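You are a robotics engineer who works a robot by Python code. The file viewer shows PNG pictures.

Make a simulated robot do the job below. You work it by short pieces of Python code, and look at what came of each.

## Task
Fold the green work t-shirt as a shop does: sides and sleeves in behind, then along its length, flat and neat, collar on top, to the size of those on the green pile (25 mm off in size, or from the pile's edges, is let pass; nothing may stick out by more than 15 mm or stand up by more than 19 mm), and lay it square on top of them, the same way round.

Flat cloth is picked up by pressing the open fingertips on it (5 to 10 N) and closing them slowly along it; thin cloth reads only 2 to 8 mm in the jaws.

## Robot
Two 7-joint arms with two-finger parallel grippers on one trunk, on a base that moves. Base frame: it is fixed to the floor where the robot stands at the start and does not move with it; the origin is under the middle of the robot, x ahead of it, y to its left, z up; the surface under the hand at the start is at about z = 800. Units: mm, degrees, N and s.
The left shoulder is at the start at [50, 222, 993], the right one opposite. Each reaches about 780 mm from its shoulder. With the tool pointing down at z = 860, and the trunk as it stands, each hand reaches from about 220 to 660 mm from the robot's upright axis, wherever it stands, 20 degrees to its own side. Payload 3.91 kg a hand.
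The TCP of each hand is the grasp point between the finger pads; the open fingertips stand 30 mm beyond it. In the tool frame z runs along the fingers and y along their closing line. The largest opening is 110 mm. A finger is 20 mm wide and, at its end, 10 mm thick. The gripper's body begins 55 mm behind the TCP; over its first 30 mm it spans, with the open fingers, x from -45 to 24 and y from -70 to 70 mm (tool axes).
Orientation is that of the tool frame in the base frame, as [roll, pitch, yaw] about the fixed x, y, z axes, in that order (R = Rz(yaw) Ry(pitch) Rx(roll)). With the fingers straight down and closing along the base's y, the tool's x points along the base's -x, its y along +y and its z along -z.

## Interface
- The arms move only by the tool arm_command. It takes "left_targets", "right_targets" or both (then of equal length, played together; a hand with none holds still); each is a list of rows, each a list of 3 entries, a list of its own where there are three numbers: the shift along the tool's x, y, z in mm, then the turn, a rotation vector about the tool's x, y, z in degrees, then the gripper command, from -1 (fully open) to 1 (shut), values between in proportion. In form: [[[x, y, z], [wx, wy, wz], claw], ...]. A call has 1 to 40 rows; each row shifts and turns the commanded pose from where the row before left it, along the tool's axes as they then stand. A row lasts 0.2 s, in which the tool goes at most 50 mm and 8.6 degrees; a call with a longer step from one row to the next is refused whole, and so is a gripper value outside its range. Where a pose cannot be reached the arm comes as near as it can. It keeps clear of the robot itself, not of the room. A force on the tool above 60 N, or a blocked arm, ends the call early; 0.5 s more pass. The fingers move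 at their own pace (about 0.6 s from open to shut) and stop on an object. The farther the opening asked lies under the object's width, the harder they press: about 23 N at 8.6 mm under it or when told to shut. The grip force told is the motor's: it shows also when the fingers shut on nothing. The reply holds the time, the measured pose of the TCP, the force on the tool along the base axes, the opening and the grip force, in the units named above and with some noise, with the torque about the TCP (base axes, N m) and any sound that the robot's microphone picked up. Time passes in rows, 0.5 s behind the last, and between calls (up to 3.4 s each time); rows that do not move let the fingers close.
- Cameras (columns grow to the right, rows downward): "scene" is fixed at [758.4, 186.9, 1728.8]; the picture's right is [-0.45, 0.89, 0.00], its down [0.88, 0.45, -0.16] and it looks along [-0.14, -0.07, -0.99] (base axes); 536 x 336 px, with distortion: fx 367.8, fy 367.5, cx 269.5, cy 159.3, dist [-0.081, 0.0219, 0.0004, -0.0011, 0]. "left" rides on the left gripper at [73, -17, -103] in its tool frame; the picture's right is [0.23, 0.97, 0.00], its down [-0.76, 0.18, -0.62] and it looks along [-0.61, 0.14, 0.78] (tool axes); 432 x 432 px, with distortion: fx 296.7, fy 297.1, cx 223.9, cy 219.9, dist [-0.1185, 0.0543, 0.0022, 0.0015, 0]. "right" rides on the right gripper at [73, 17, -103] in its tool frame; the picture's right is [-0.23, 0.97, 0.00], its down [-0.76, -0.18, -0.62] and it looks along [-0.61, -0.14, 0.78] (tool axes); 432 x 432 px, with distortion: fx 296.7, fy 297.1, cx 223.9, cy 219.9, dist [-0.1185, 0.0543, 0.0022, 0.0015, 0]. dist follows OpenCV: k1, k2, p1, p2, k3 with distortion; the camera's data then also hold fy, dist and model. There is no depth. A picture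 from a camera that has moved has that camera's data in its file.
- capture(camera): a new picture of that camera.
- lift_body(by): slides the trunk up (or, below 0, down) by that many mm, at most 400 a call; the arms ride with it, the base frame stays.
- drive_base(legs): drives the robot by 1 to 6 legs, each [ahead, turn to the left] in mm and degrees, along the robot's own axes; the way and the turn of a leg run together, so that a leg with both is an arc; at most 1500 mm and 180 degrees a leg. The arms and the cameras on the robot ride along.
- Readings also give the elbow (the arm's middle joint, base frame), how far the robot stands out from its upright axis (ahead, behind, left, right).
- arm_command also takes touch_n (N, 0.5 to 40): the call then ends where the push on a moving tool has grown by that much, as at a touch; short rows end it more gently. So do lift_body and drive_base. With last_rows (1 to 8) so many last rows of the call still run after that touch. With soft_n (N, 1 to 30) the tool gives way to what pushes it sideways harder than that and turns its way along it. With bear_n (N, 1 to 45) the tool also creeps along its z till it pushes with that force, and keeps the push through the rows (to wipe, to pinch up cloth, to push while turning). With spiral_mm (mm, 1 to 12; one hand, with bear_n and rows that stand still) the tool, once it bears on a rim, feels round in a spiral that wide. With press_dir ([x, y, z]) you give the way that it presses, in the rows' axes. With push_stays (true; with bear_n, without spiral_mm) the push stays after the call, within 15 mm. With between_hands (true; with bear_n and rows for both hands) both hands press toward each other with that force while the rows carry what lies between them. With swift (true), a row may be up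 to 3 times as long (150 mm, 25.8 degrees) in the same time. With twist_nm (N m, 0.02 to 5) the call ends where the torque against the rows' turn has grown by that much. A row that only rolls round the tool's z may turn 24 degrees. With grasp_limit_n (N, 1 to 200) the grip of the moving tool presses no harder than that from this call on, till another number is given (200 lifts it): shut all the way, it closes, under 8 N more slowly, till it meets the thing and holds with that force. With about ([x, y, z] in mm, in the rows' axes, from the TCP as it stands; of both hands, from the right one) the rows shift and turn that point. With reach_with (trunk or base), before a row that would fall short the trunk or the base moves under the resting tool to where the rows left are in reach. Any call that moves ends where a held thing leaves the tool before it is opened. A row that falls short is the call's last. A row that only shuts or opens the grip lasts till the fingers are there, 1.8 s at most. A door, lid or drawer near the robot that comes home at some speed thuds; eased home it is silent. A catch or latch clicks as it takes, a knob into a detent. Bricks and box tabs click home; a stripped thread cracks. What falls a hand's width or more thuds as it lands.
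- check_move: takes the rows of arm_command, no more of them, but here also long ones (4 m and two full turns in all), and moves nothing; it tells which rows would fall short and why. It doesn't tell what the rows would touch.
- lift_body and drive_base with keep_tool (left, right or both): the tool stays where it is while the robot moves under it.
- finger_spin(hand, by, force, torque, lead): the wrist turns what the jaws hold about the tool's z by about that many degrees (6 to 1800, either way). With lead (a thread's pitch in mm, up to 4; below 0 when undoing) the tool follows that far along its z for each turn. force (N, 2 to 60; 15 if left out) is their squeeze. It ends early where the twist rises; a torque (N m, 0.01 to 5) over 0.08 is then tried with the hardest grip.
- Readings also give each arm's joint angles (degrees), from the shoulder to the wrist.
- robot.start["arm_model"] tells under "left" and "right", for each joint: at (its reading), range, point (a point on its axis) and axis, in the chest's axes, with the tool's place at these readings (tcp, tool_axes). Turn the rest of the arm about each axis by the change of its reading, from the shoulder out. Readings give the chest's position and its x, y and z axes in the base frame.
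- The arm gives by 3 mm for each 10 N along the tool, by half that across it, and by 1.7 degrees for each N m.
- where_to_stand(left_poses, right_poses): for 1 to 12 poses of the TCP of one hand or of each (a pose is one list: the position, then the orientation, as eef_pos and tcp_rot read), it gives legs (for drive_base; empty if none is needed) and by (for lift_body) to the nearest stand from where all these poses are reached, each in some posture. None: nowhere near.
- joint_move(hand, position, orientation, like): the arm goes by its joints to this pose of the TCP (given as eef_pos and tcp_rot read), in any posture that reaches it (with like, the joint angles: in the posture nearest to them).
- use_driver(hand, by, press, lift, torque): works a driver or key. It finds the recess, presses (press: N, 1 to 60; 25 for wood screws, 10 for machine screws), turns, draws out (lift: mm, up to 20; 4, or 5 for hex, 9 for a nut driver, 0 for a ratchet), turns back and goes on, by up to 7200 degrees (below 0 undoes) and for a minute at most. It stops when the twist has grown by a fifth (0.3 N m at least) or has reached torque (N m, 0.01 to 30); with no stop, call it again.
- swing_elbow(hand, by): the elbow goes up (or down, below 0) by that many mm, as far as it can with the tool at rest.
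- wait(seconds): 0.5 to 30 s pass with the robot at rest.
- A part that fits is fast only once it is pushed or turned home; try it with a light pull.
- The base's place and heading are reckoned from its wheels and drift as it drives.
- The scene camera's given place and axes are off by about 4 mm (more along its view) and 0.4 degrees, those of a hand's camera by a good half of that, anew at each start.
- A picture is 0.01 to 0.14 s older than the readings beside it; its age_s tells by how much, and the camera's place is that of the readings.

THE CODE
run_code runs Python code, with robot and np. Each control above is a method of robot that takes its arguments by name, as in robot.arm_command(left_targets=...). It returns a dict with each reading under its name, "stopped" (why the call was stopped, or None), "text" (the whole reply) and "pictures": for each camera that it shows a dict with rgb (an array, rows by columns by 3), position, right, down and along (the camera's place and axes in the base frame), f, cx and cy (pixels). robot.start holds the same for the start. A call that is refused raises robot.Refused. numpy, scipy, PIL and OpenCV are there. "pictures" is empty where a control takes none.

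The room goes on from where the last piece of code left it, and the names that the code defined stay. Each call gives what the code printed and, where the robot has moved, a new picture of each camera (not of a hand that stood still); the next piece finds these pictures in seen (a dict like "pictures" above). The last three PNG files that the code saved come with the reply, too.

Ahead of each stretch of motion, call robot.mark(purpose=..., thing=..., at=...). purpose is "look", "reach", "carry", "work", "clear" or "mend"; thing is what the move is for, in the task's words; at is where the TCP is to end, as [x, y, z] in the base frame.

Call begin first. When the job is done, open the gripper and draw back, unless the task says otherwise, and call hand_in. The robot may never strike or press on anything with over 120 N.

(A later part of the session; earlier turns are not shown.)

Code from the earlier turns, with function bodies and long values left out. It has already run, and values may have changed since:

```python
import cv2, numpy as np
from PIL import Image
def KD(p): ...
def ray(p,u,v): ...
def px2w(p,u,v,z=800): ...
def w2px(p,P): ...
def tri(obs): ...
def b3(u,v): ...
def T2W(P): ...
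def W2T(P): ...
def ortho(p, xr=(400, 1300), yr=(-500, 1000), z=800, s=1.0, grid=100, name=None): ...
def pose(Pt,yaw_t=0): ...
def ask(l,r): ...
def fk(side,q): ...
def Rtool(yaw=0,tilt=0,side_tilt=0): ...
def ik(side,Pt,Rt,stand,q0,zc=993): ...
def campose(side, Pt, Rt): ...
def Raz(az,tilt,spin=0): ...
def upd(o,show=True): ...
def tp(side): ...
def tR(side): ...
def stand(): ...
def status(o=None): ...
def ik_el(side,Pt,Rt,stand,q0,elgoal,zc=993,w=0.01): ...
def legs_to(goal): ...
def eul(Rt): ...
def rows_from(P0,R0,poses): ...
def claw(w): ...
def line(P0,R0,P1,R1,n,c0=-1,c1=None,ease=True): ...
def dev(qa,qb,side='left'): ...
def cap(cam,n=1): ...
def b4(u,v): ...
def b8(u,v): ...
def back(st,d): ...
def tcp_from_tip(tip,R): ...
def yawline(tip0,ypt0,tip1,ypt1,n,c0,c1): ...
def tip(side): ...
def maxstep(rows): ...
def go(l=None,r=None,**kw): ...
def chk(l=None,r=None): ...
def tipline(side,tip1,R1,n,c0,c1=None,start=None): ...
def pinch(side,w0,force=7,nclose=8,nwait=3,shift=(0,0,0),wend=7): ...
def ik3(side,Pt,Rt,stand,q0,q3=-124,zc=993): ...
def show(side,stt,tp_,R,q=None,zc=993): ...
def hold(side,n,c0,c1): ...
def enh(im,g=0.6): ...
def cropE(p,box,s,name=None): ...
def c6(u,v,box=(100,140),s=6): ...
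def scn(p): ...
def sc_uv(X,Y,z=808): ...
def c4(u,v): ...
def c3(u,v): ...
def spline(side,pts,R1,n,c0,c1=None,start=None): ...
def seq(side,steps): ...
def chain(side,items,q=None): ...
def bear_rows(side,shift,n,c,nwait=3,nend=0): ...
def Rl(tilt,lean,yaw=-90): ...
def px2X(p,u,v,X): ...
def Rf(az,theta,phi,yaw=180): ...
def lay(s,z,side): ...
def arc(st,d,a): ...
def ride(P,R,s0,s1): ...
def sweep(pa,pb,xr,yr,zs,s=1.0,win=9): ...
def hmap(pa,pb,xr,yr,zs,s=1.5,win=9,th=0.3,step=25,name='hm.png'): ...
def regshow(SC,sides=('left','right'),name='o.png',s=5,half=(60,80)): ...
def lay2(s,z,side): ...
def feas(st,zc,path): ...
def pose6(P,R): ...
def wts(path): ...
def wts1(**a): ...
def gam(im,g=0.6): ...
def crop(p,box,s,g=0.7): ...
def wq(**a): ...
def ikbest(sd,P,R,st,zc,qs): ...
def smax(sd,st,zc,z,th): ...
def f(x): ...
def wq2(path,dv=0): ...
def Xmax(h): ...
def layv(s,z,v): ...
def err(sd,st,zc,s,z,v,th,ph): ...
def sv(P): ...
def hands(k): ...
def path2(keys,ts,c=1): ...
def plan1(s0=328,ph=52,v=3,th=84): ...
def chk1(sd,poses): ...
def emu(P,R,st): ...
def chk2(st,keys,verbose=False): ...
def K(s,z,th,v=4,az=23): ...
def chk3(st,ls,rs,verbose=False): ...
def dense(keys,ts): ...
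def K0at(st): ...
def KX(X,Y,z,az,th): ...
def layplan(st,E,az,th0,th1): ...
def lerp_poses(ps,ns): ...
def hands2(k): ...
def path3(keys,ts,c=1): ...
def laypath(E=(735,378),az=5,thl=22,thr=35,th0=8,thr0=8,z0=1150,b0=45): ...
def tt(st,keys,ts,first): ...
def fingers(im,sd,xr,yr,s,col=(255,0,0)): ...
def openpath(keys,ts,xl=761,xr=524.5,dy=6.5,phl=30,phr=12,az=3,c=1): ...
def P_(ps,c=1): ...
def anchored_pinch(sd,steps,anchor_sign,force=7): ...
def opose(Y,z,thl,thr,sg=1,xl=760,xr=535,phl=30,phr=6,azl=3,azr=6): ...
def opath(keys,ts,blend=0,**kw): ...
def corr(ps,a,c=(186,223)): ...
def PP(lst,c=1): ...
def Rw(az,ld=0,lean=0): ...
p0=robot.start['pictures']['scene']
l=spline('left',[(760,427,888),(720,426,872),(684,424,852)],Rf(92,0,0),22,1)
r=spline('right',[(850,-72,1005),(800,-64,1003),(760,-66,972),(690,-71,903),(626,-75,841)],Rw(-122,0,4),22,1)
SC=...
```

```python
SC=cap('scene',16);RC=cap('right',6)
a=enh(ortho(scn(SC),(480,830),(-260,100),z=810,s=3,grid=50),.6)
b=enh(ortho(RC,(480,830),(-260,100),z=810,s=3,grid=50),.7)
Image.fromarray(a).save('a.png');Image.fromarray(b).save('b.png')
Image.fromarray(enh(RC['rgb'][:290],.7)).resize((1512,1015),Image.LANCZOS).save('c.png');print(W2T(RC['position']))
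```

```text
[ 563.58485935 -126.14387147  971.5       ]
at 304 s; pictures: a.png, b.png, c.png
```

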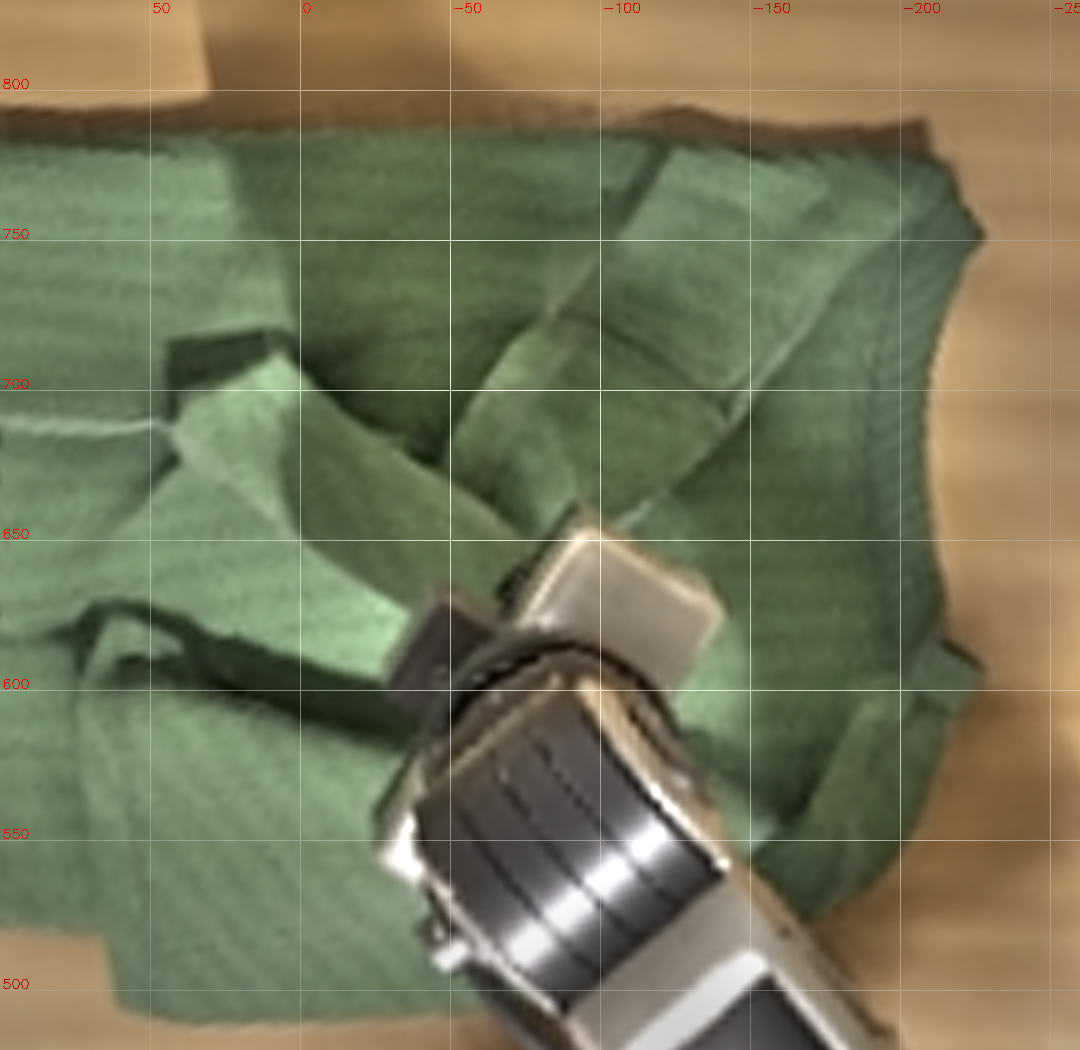

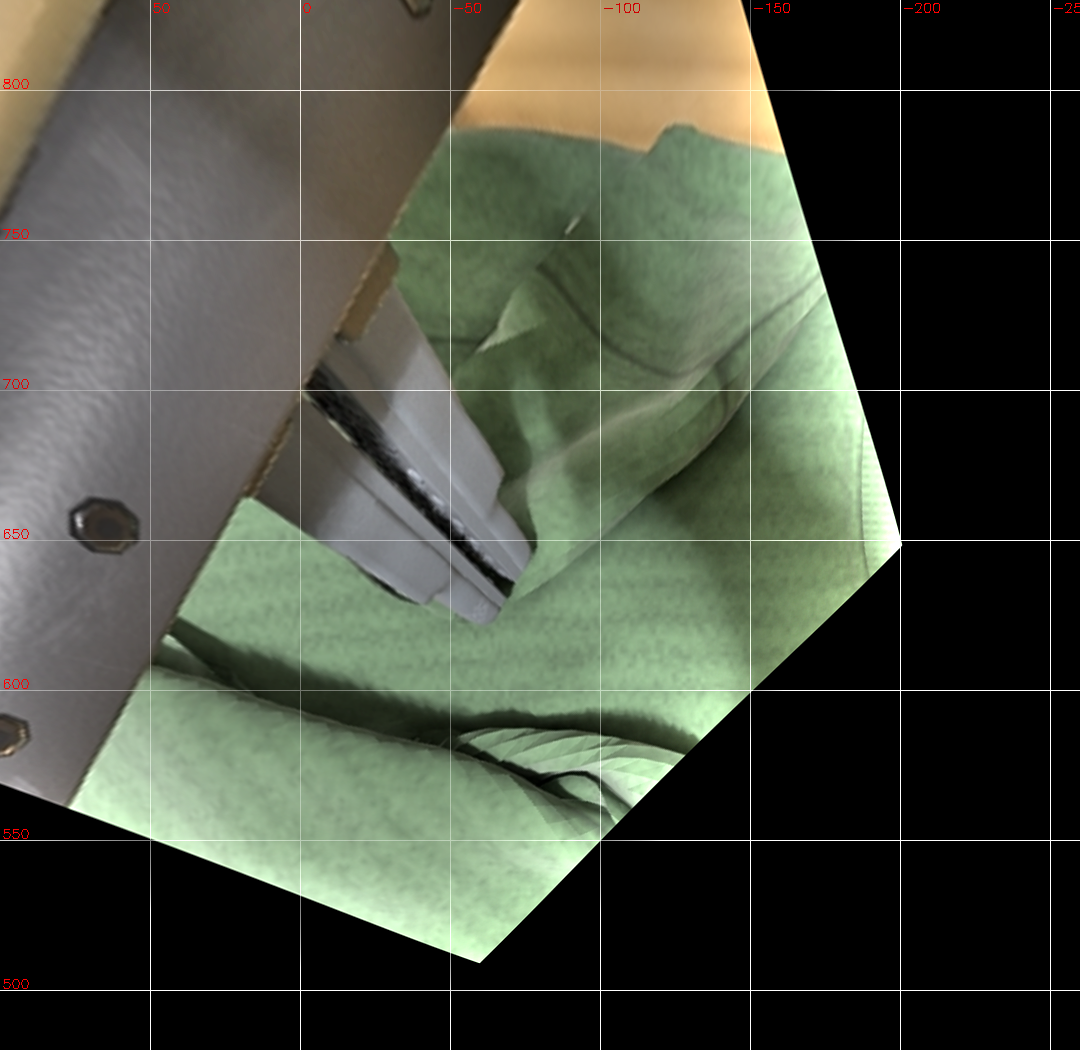

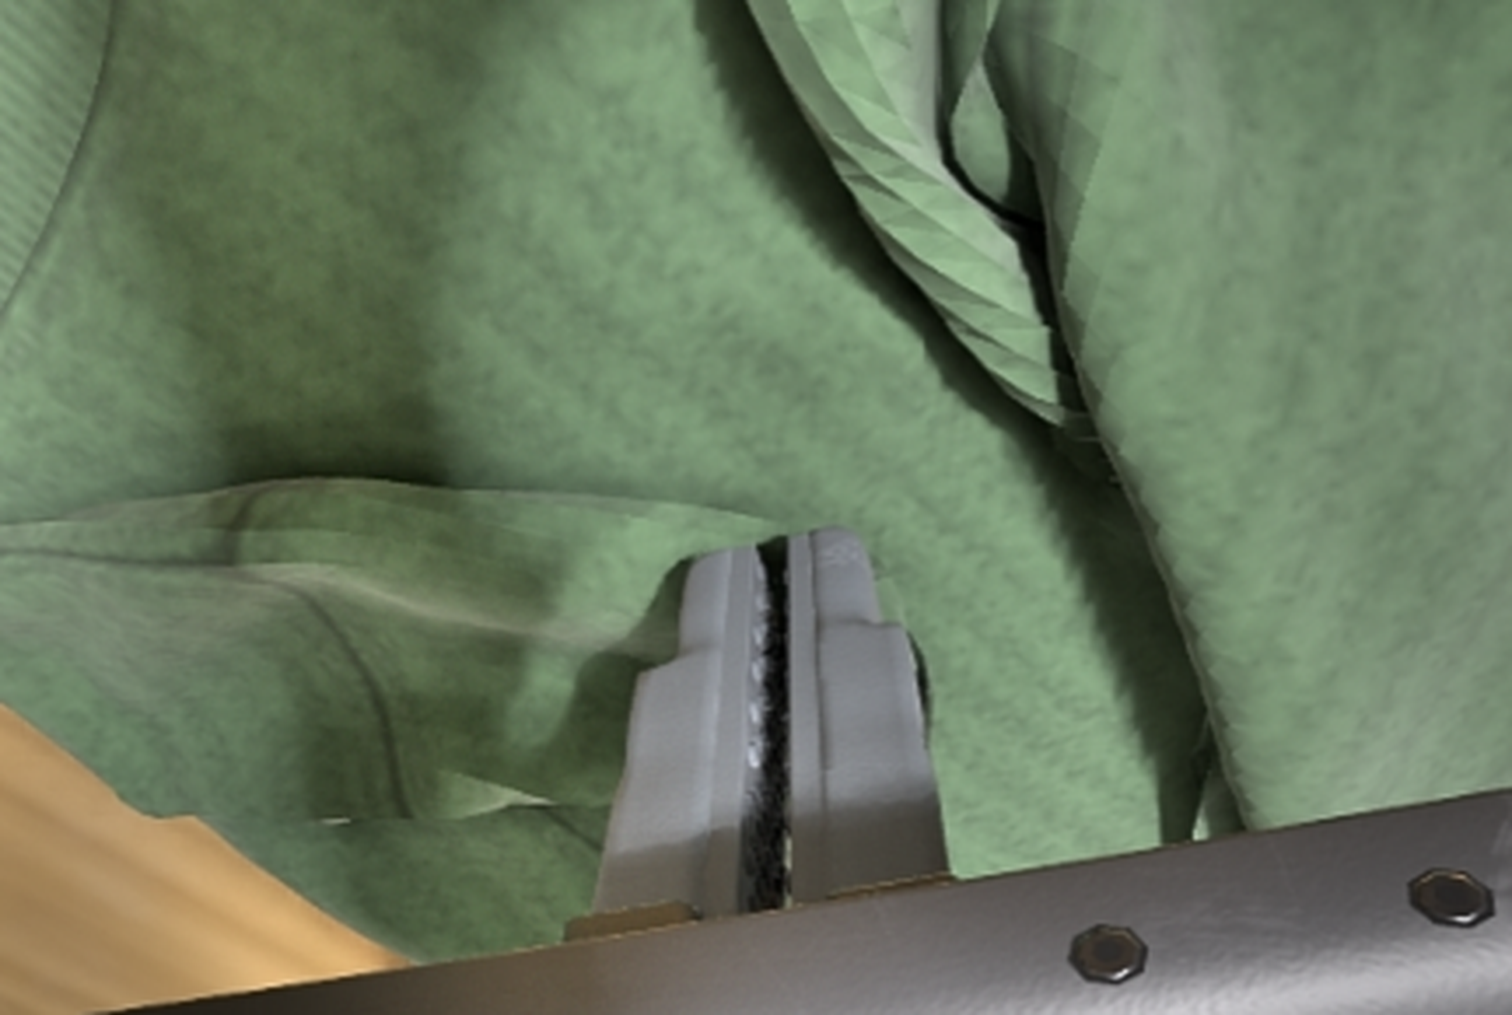

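```python
l=spline('left',[(720,432,864),(755,438,872),(778,438,866)],Rf(88,0,0),16,1)
r=spline('right',[(715,-86,922),(795,-96,985),(840,-102,965),(880,-106,928)],Rw(-80,-8,34),16,1)
if chk(l,r):
    robot.mark(purpose='mend',thing='far sleeve of the green work t-shirt',at=T2W(r[-1][0]).tolist())
    go(l,r)
    SC=cap('scene',8);LC=cap('left',3);RC=cap('right',3)
    Image.fromarray(np.hstack([gam(LC['rgb'],.7),gam(RC['rgb'],.7)])).resize((1728,864),Image.LANCZOS).save('b.png')
    im=ortho(scn(SC),(440,960),(-300,500),z=808,s=2.0,grid=50)
    Image.fromarray(enh(im,0.8)).save('a.png')
```

```text
L (np.float64(7.6), np.float64(0.32))
R (np.float64(26.4), np.float64(3.88))
every row is in reach
stopped: None t 307.8
  left [777.8 437.7 895.4] F [ 1.9 -1.  -1.5] w 4.3 gf 23.3 elb [ 528.  580. 1064.] q [ 87.  41. -82.  67.  86. -95. -58.]
  right [ 862.6 -102.4  954. ] F [-2.   1.6  1.6] w 3.5 gf 22.8 elb [ 472. -133. 1106.] q [  97.   21. -100.   43.  -94.   59.   97.]
  stand [189.1 221.8  -8.1] chest [117.3, 264.8, 1072.8]
at 308 s; pictures: scene, right, left, b.png, a.png
```

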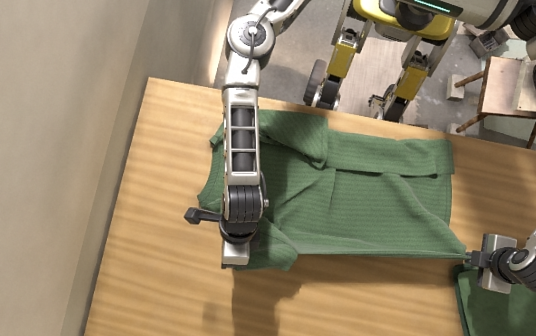

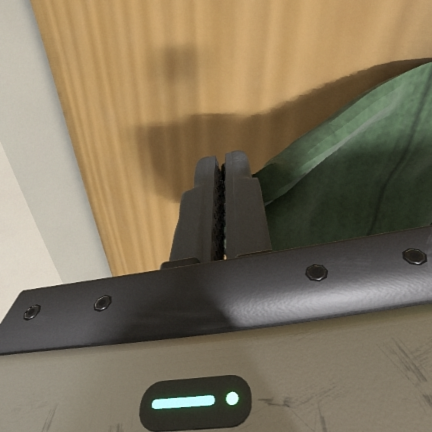

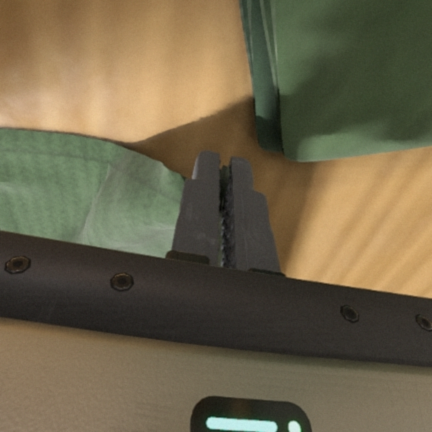

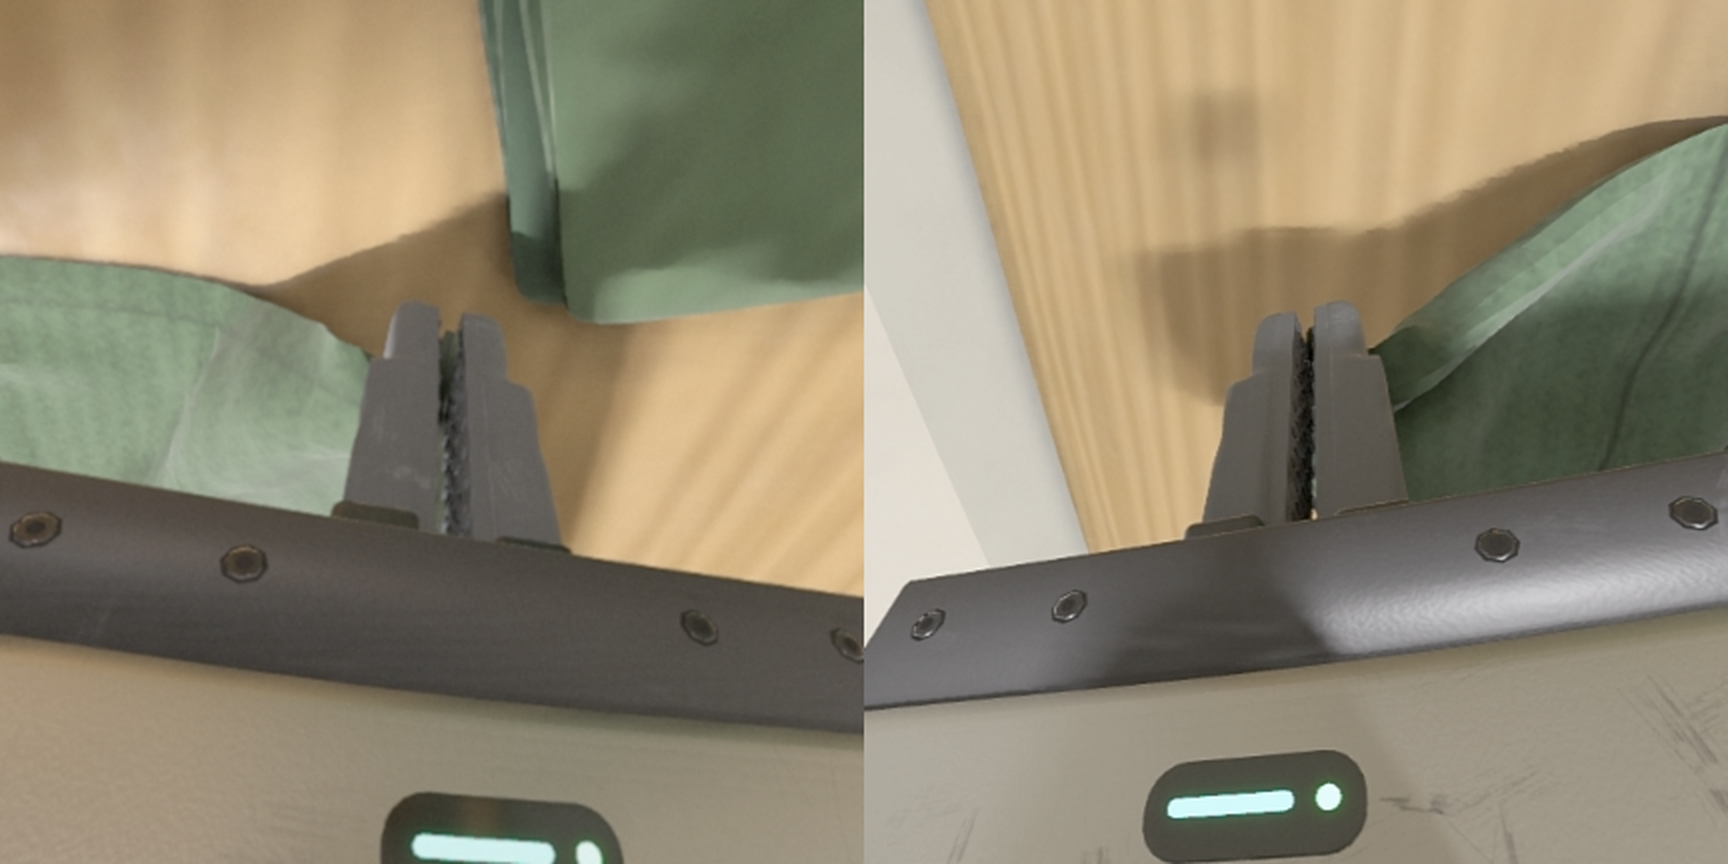

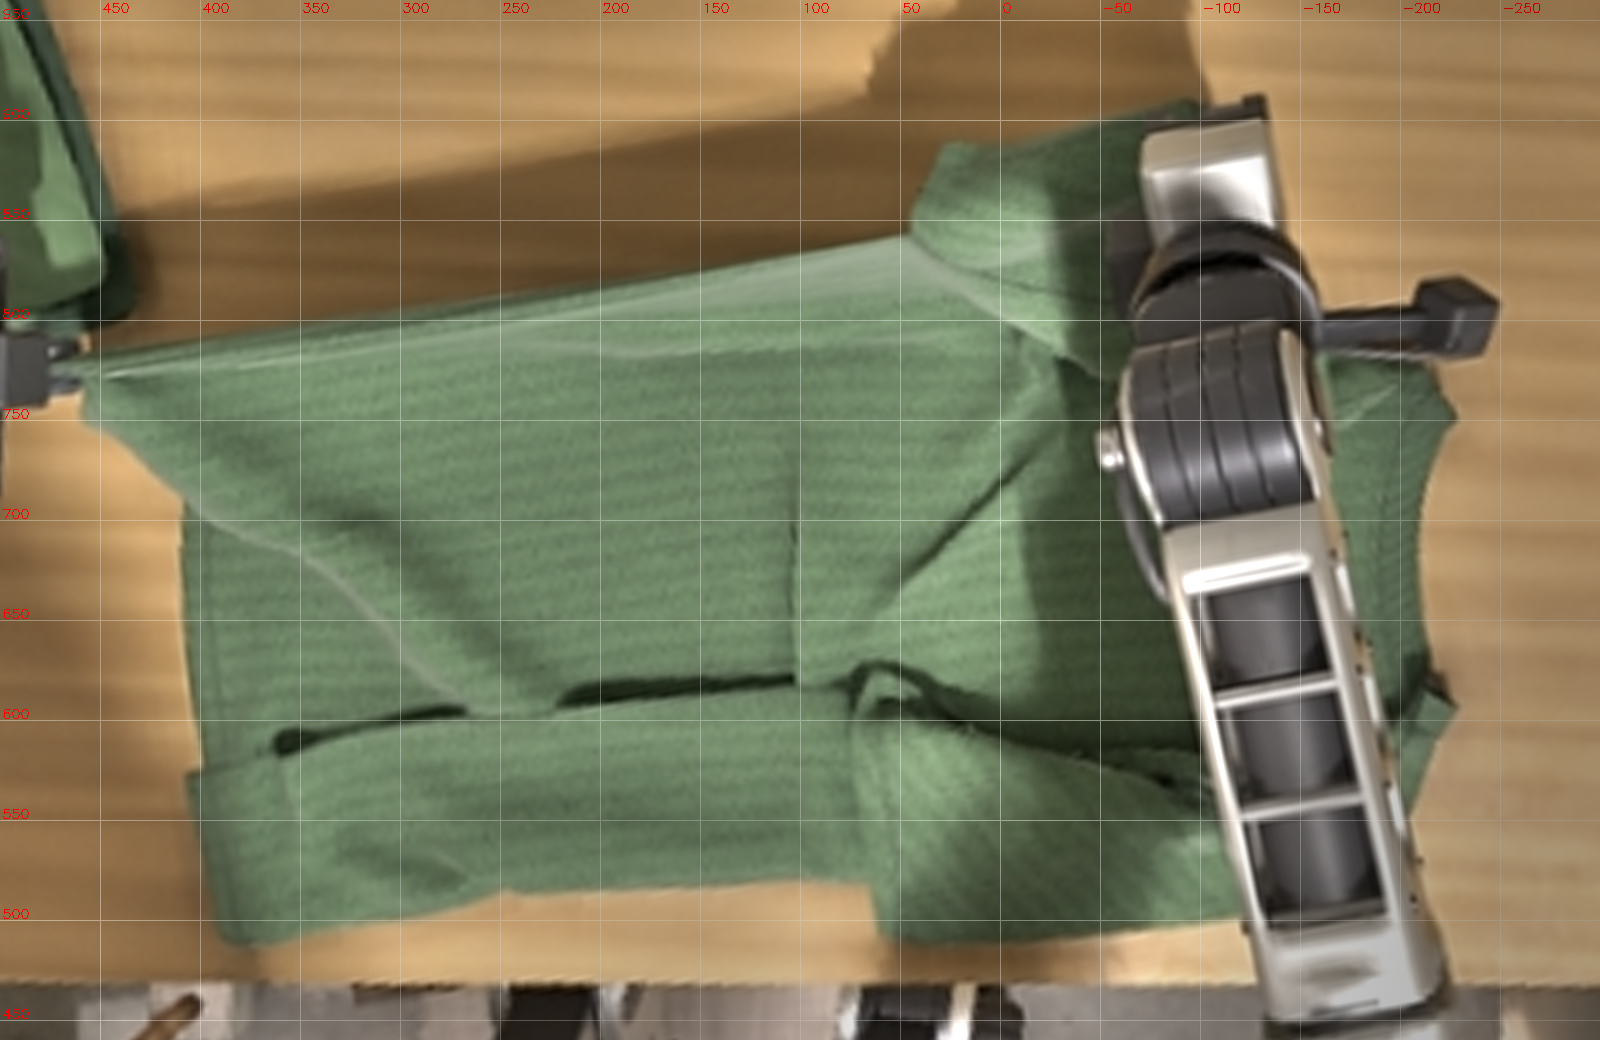

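```python
l=spline('left',[(765,435,868),(750,434,868),(725,435,855),(696,437,836)],Rf(92,0,0),22,1)
r=spline('right',[(845,-101,962),(808,-98,982),(770,-99,956),(705,-101,895),(640,-102,836)],Rw(-115,0,4),22,1)
if chk(l,r):
    robot.mark(purpose='work',thing='far side and sleeve of the green work t-shirt',at=T2W(r[-1][0]).tolist())
    go(l,r)
    SC=cap('scene',8);LC=cap('left',3);RC=cap('right',3)
    Image.fromarray(np.hstack([gam(LC['rgb'],.7),gam(RC['rgb'],.7)])).resize((1728,864),Image.LANCZOS).save('b.png')
    im=ortho(scn(SC),(440,900),(-300,500),z=808,s=2.0,grid=50)
    Image.fromarray(enh(im,0.7)).save('a.png')
```

```text
L (np.float64(5.1), np.float64(0.22))
R (np.float64(18.0), np.float64(2.53))
every row is in reach
stopped: None t 313.2
  left [695.3 437.1 866.8] F [ 2.6 -0.4 -1.7] w 4.3 gf 23.2 elb [ 486.  637. 1052.] q [ 83.  55. -83.  94.  86. -91. -41.]
  right [ 638.7 -101.2  866.5] F [-2.  -0.8  0.3] w 3.1 gf 22.8 elb [ 380. -245. 1101.] q [ 100.   49. -106.   93.  -86.   77.  150.]
  stand [189.1 221.8  -8.1] chest [117.3, 264.9, 1071.9]
at 313 s; pictures: scene, right, left, b.png, a.png
```

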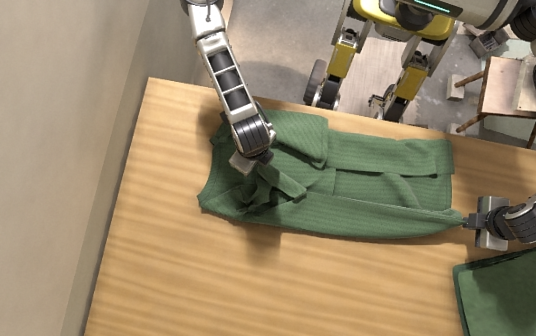

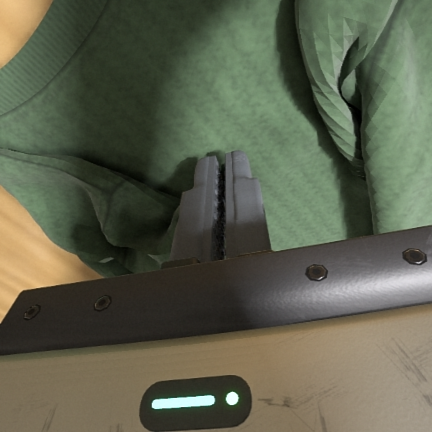

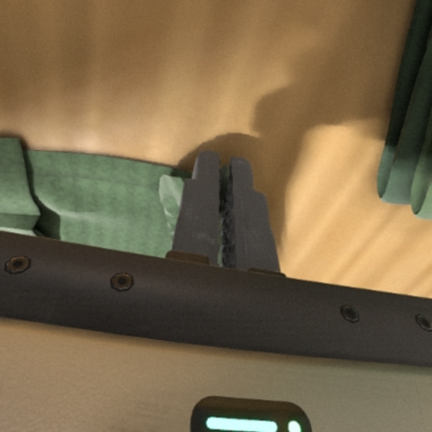

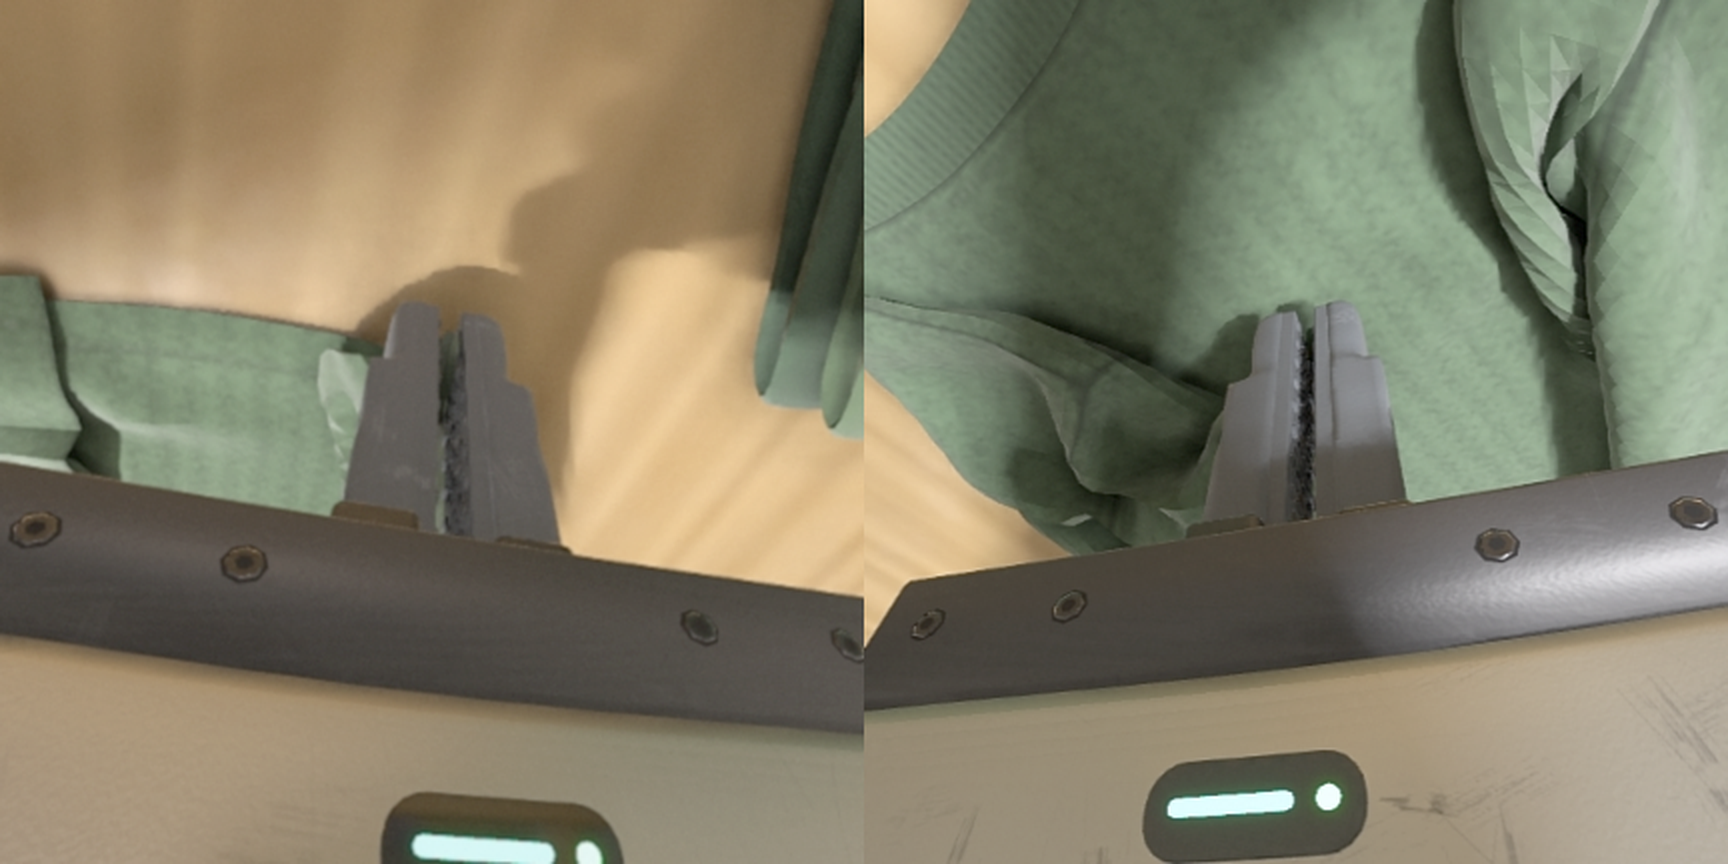

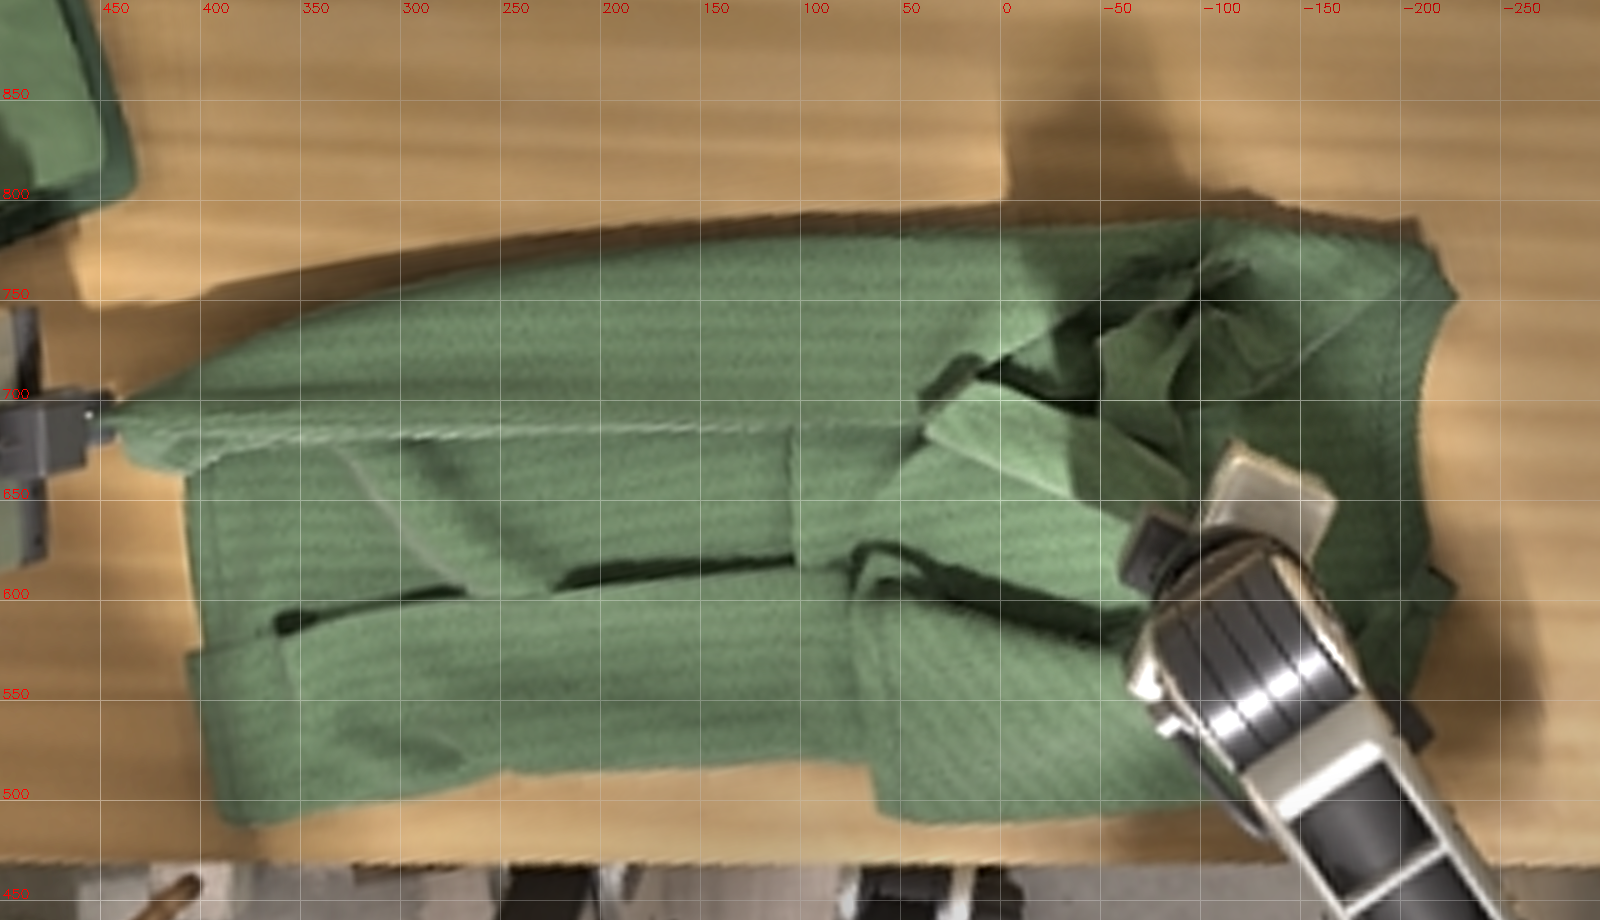

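```python
l=spline('left',[(755,434,868),(816,431,874)],Rf(85,0,0),10,1)
r=spline('right',[(625,-94,826),(614,-90,811)],Rw(-115,0,0),10,1)
if chk(l,r):
    robot.mark(purpose='mend',thing='cross ruck in the green work t-shirt',at=T2W(np.array([590,-120,835.])).tolist())
    go(l,r)
    R=tR('right');d=R.T@np.array([0,0,-1.])
    o=robot.arm_command(right_targets=bear_rows('right',(-24,-32,0),8,1,nwait=3,nend=1),bear_n=9,press_dir=d.round(4).tolist(),push_stays=True);upd(o)
    print(tip('left').round(1),tip('right').round(1))
    SC=cap('scene',8);LC=cap('left',3);RC=cap('right',3)
    Image.fromarray(np.hstack([gam(LC['rgb'],.7),gam(RC['rgb'],.7)])).resize((1728,864),Image.LANCZOS).save('b.png')
    im=ortho(scn(SC),(440,900),(-300,500),z=808,s=2.0,grid=50)
    Image.fromarray(enh(im,0.7)).save('a.png')
```

```text
L (np.float64(15.1), np.float64(0.81))
R (np.float64(4.5), np.float64(0.45))
every row is in reach
stopped: None t 315.7
  left [816.7 431.3 903.2] F [ 0.5 -0.2 -1.4] w 4.3 gf 22.5 elb [ 549.  534. 1071.] q [ 89.  32. -82.  49.  84. -95. -70.]
  right [614.1 -90.6 840.6] F [ 0.1  0.8 -0.7] w 3.1 gf 23.5 elb [ 378. -246. 1096.] q [  98.   49. -109.   96.  -86.   76.  153.]
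  stand [189.1 221.8  -8.1] chest [117.3, 264.8, 1073.1]
stopped: None t 318.5
  left [816.3 430.9 903. ] F [-0.4 -2.4 -1.6] w 4.3 gf 23.0 elb [ 549.  534. 1070.] q [ 89.  32. -82.  49.  84. -95. -70.]
  right [ 591.5 -119.9  834.3] F [2.9 5.1 7. ] w 3.1 gf 23.1 elb [ 348. -266. 1091.] q [  98.   56. -109.  100.  -88.   76.  150.]
  stand [189.1 221.8  -8.1] chest [117.0, 265.2, 1073.1]
[816.2 430.9 873. ] [ 592.  -119.6  804.3]
at 319 s; pictures: scene, right, left, b.png, a.png
```

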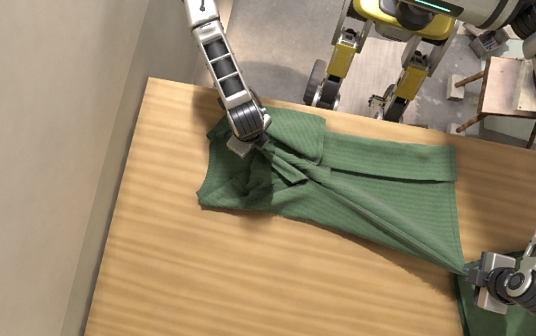

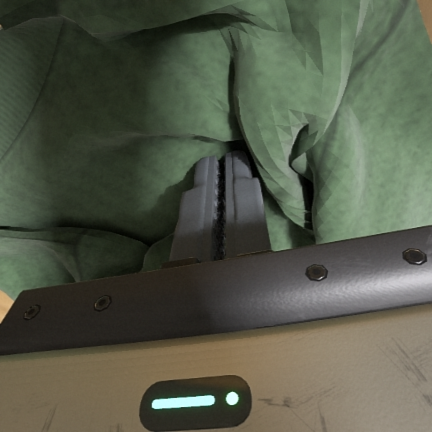

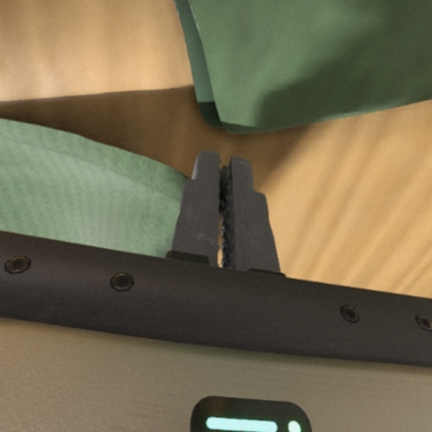

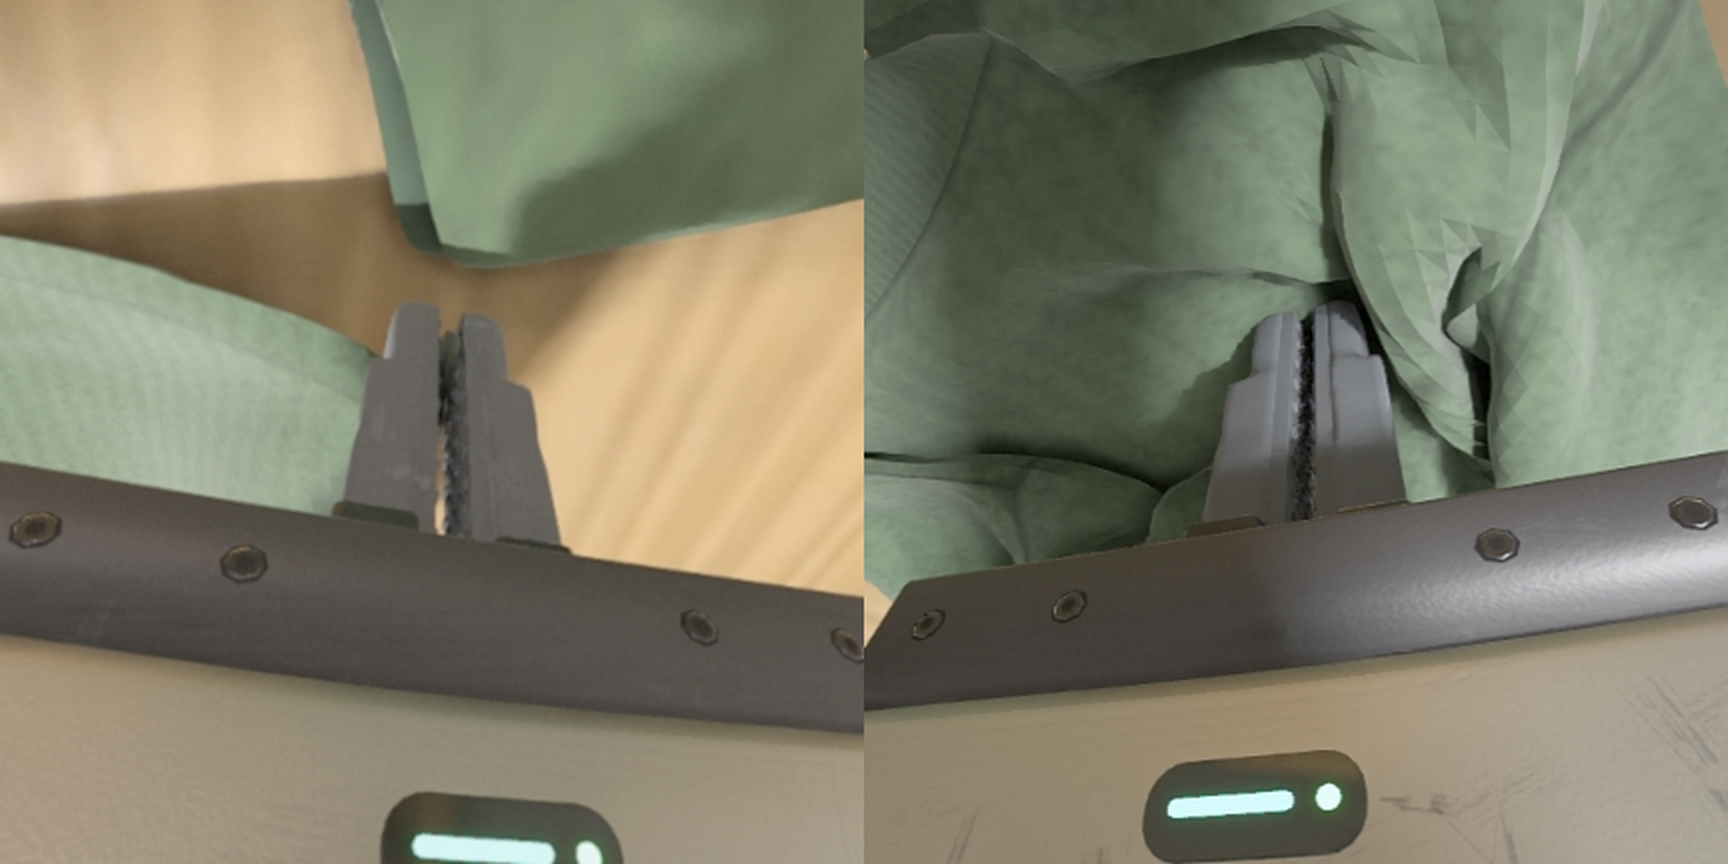

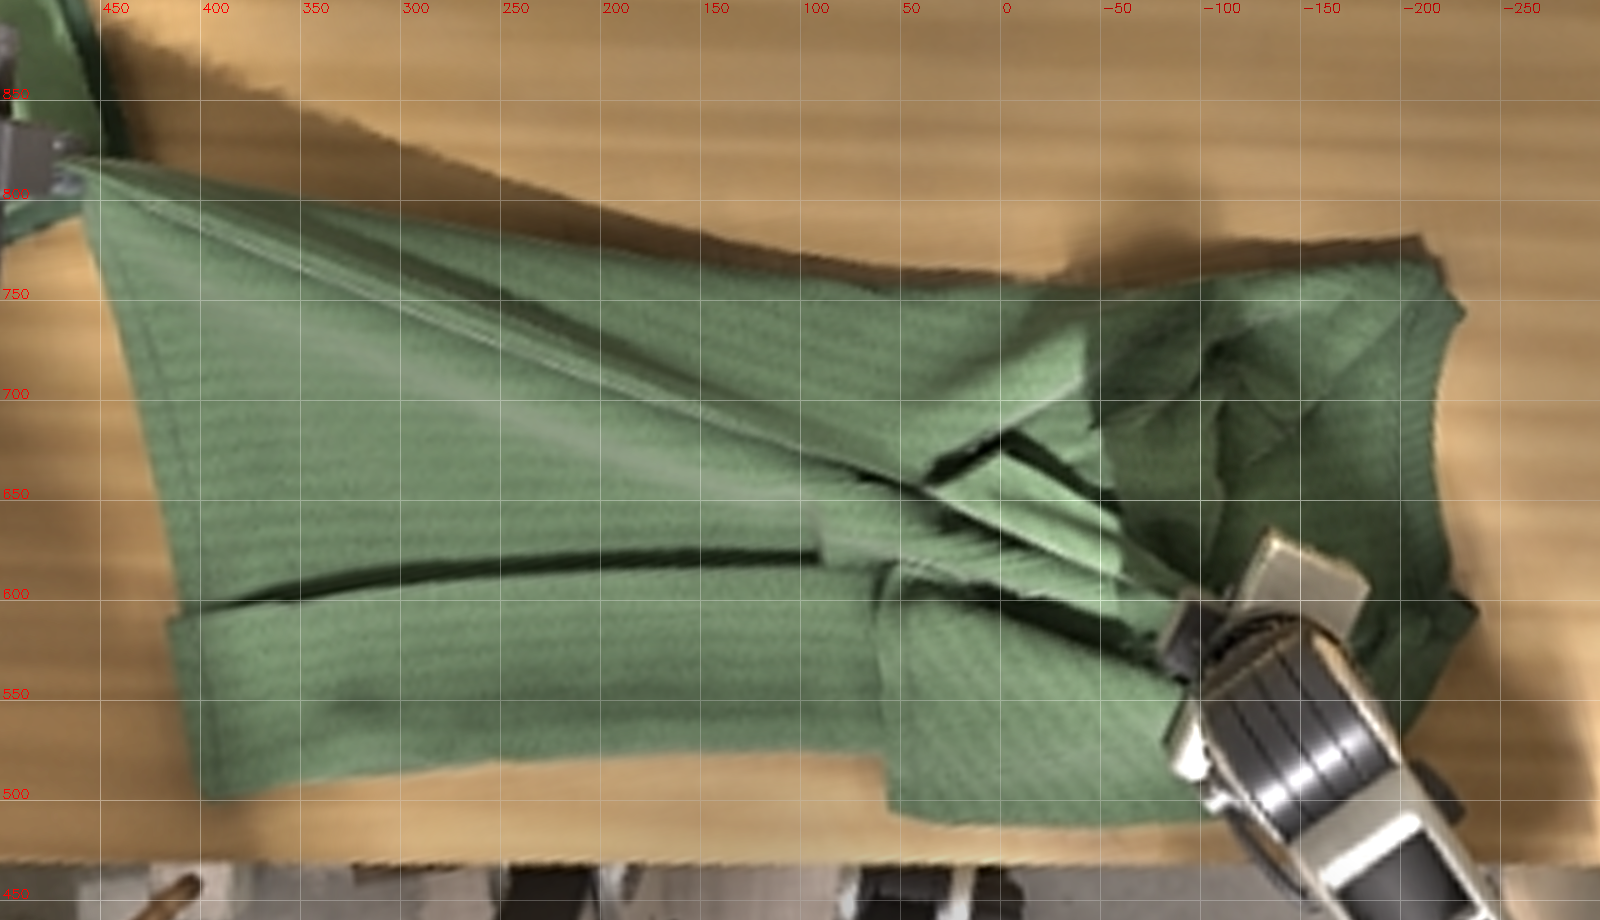

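```python
l=spline('left',[(806,430,868)],Rf(85,0,0),22,1)
r=spline('right',[(612,-100,835),(700,-88,905),(800,-80,975),(870,-78,940),(932,-78,886)],Rw(-58,-5,55),22,1)
if chk(l,r):
    robot.mark(purpose='mend',thing='far sleeve of the green work t-shirt',at=T2W(r[-1][0]).tolist())
    go(l,r)
    SC=cap('scene',8);LC=cap('left',3);RC=cap('right',3)
    Image.fromarray(np.hstack([gam(LC['rgb'],.7),gam(RC['rgb'],.7)])).resize((1728,864),Image.LANCZOS).save('b.png')
    im=ortho(scn(SC),(440,1000),(-300,500),z=808,s=2.0,grid=50)
    Image.fromarray(enh(im,0.7)).save('a.png')
```

```text
L (np.float64(0.6), np.float64(0.02))
R (np.float64(25.1), np.float64(4.21))
every row is in reach
stopped: None t 324.2
  left [806.7 430.5 898.6] F [ 2.4  0.  -0.4] w 4.3 gf 23.0 elb [ 544.  547. 1066.] q [ 88.  34. -82.  54.  84. -95. -67.]
  right [907.  -78.3 894.4] F [-2.7  2.5  1.7] w 3.1 gf 23.6 elb [ 477. -125. 1063.] q [  89.   19. -107.   45. -116.   30.   99.]
  stand [189.1 221.8  -8.1] chest [117.3, 264.9, 1072.0]
at 324 s; pictures: scene, right, left, b.png, a.png
```

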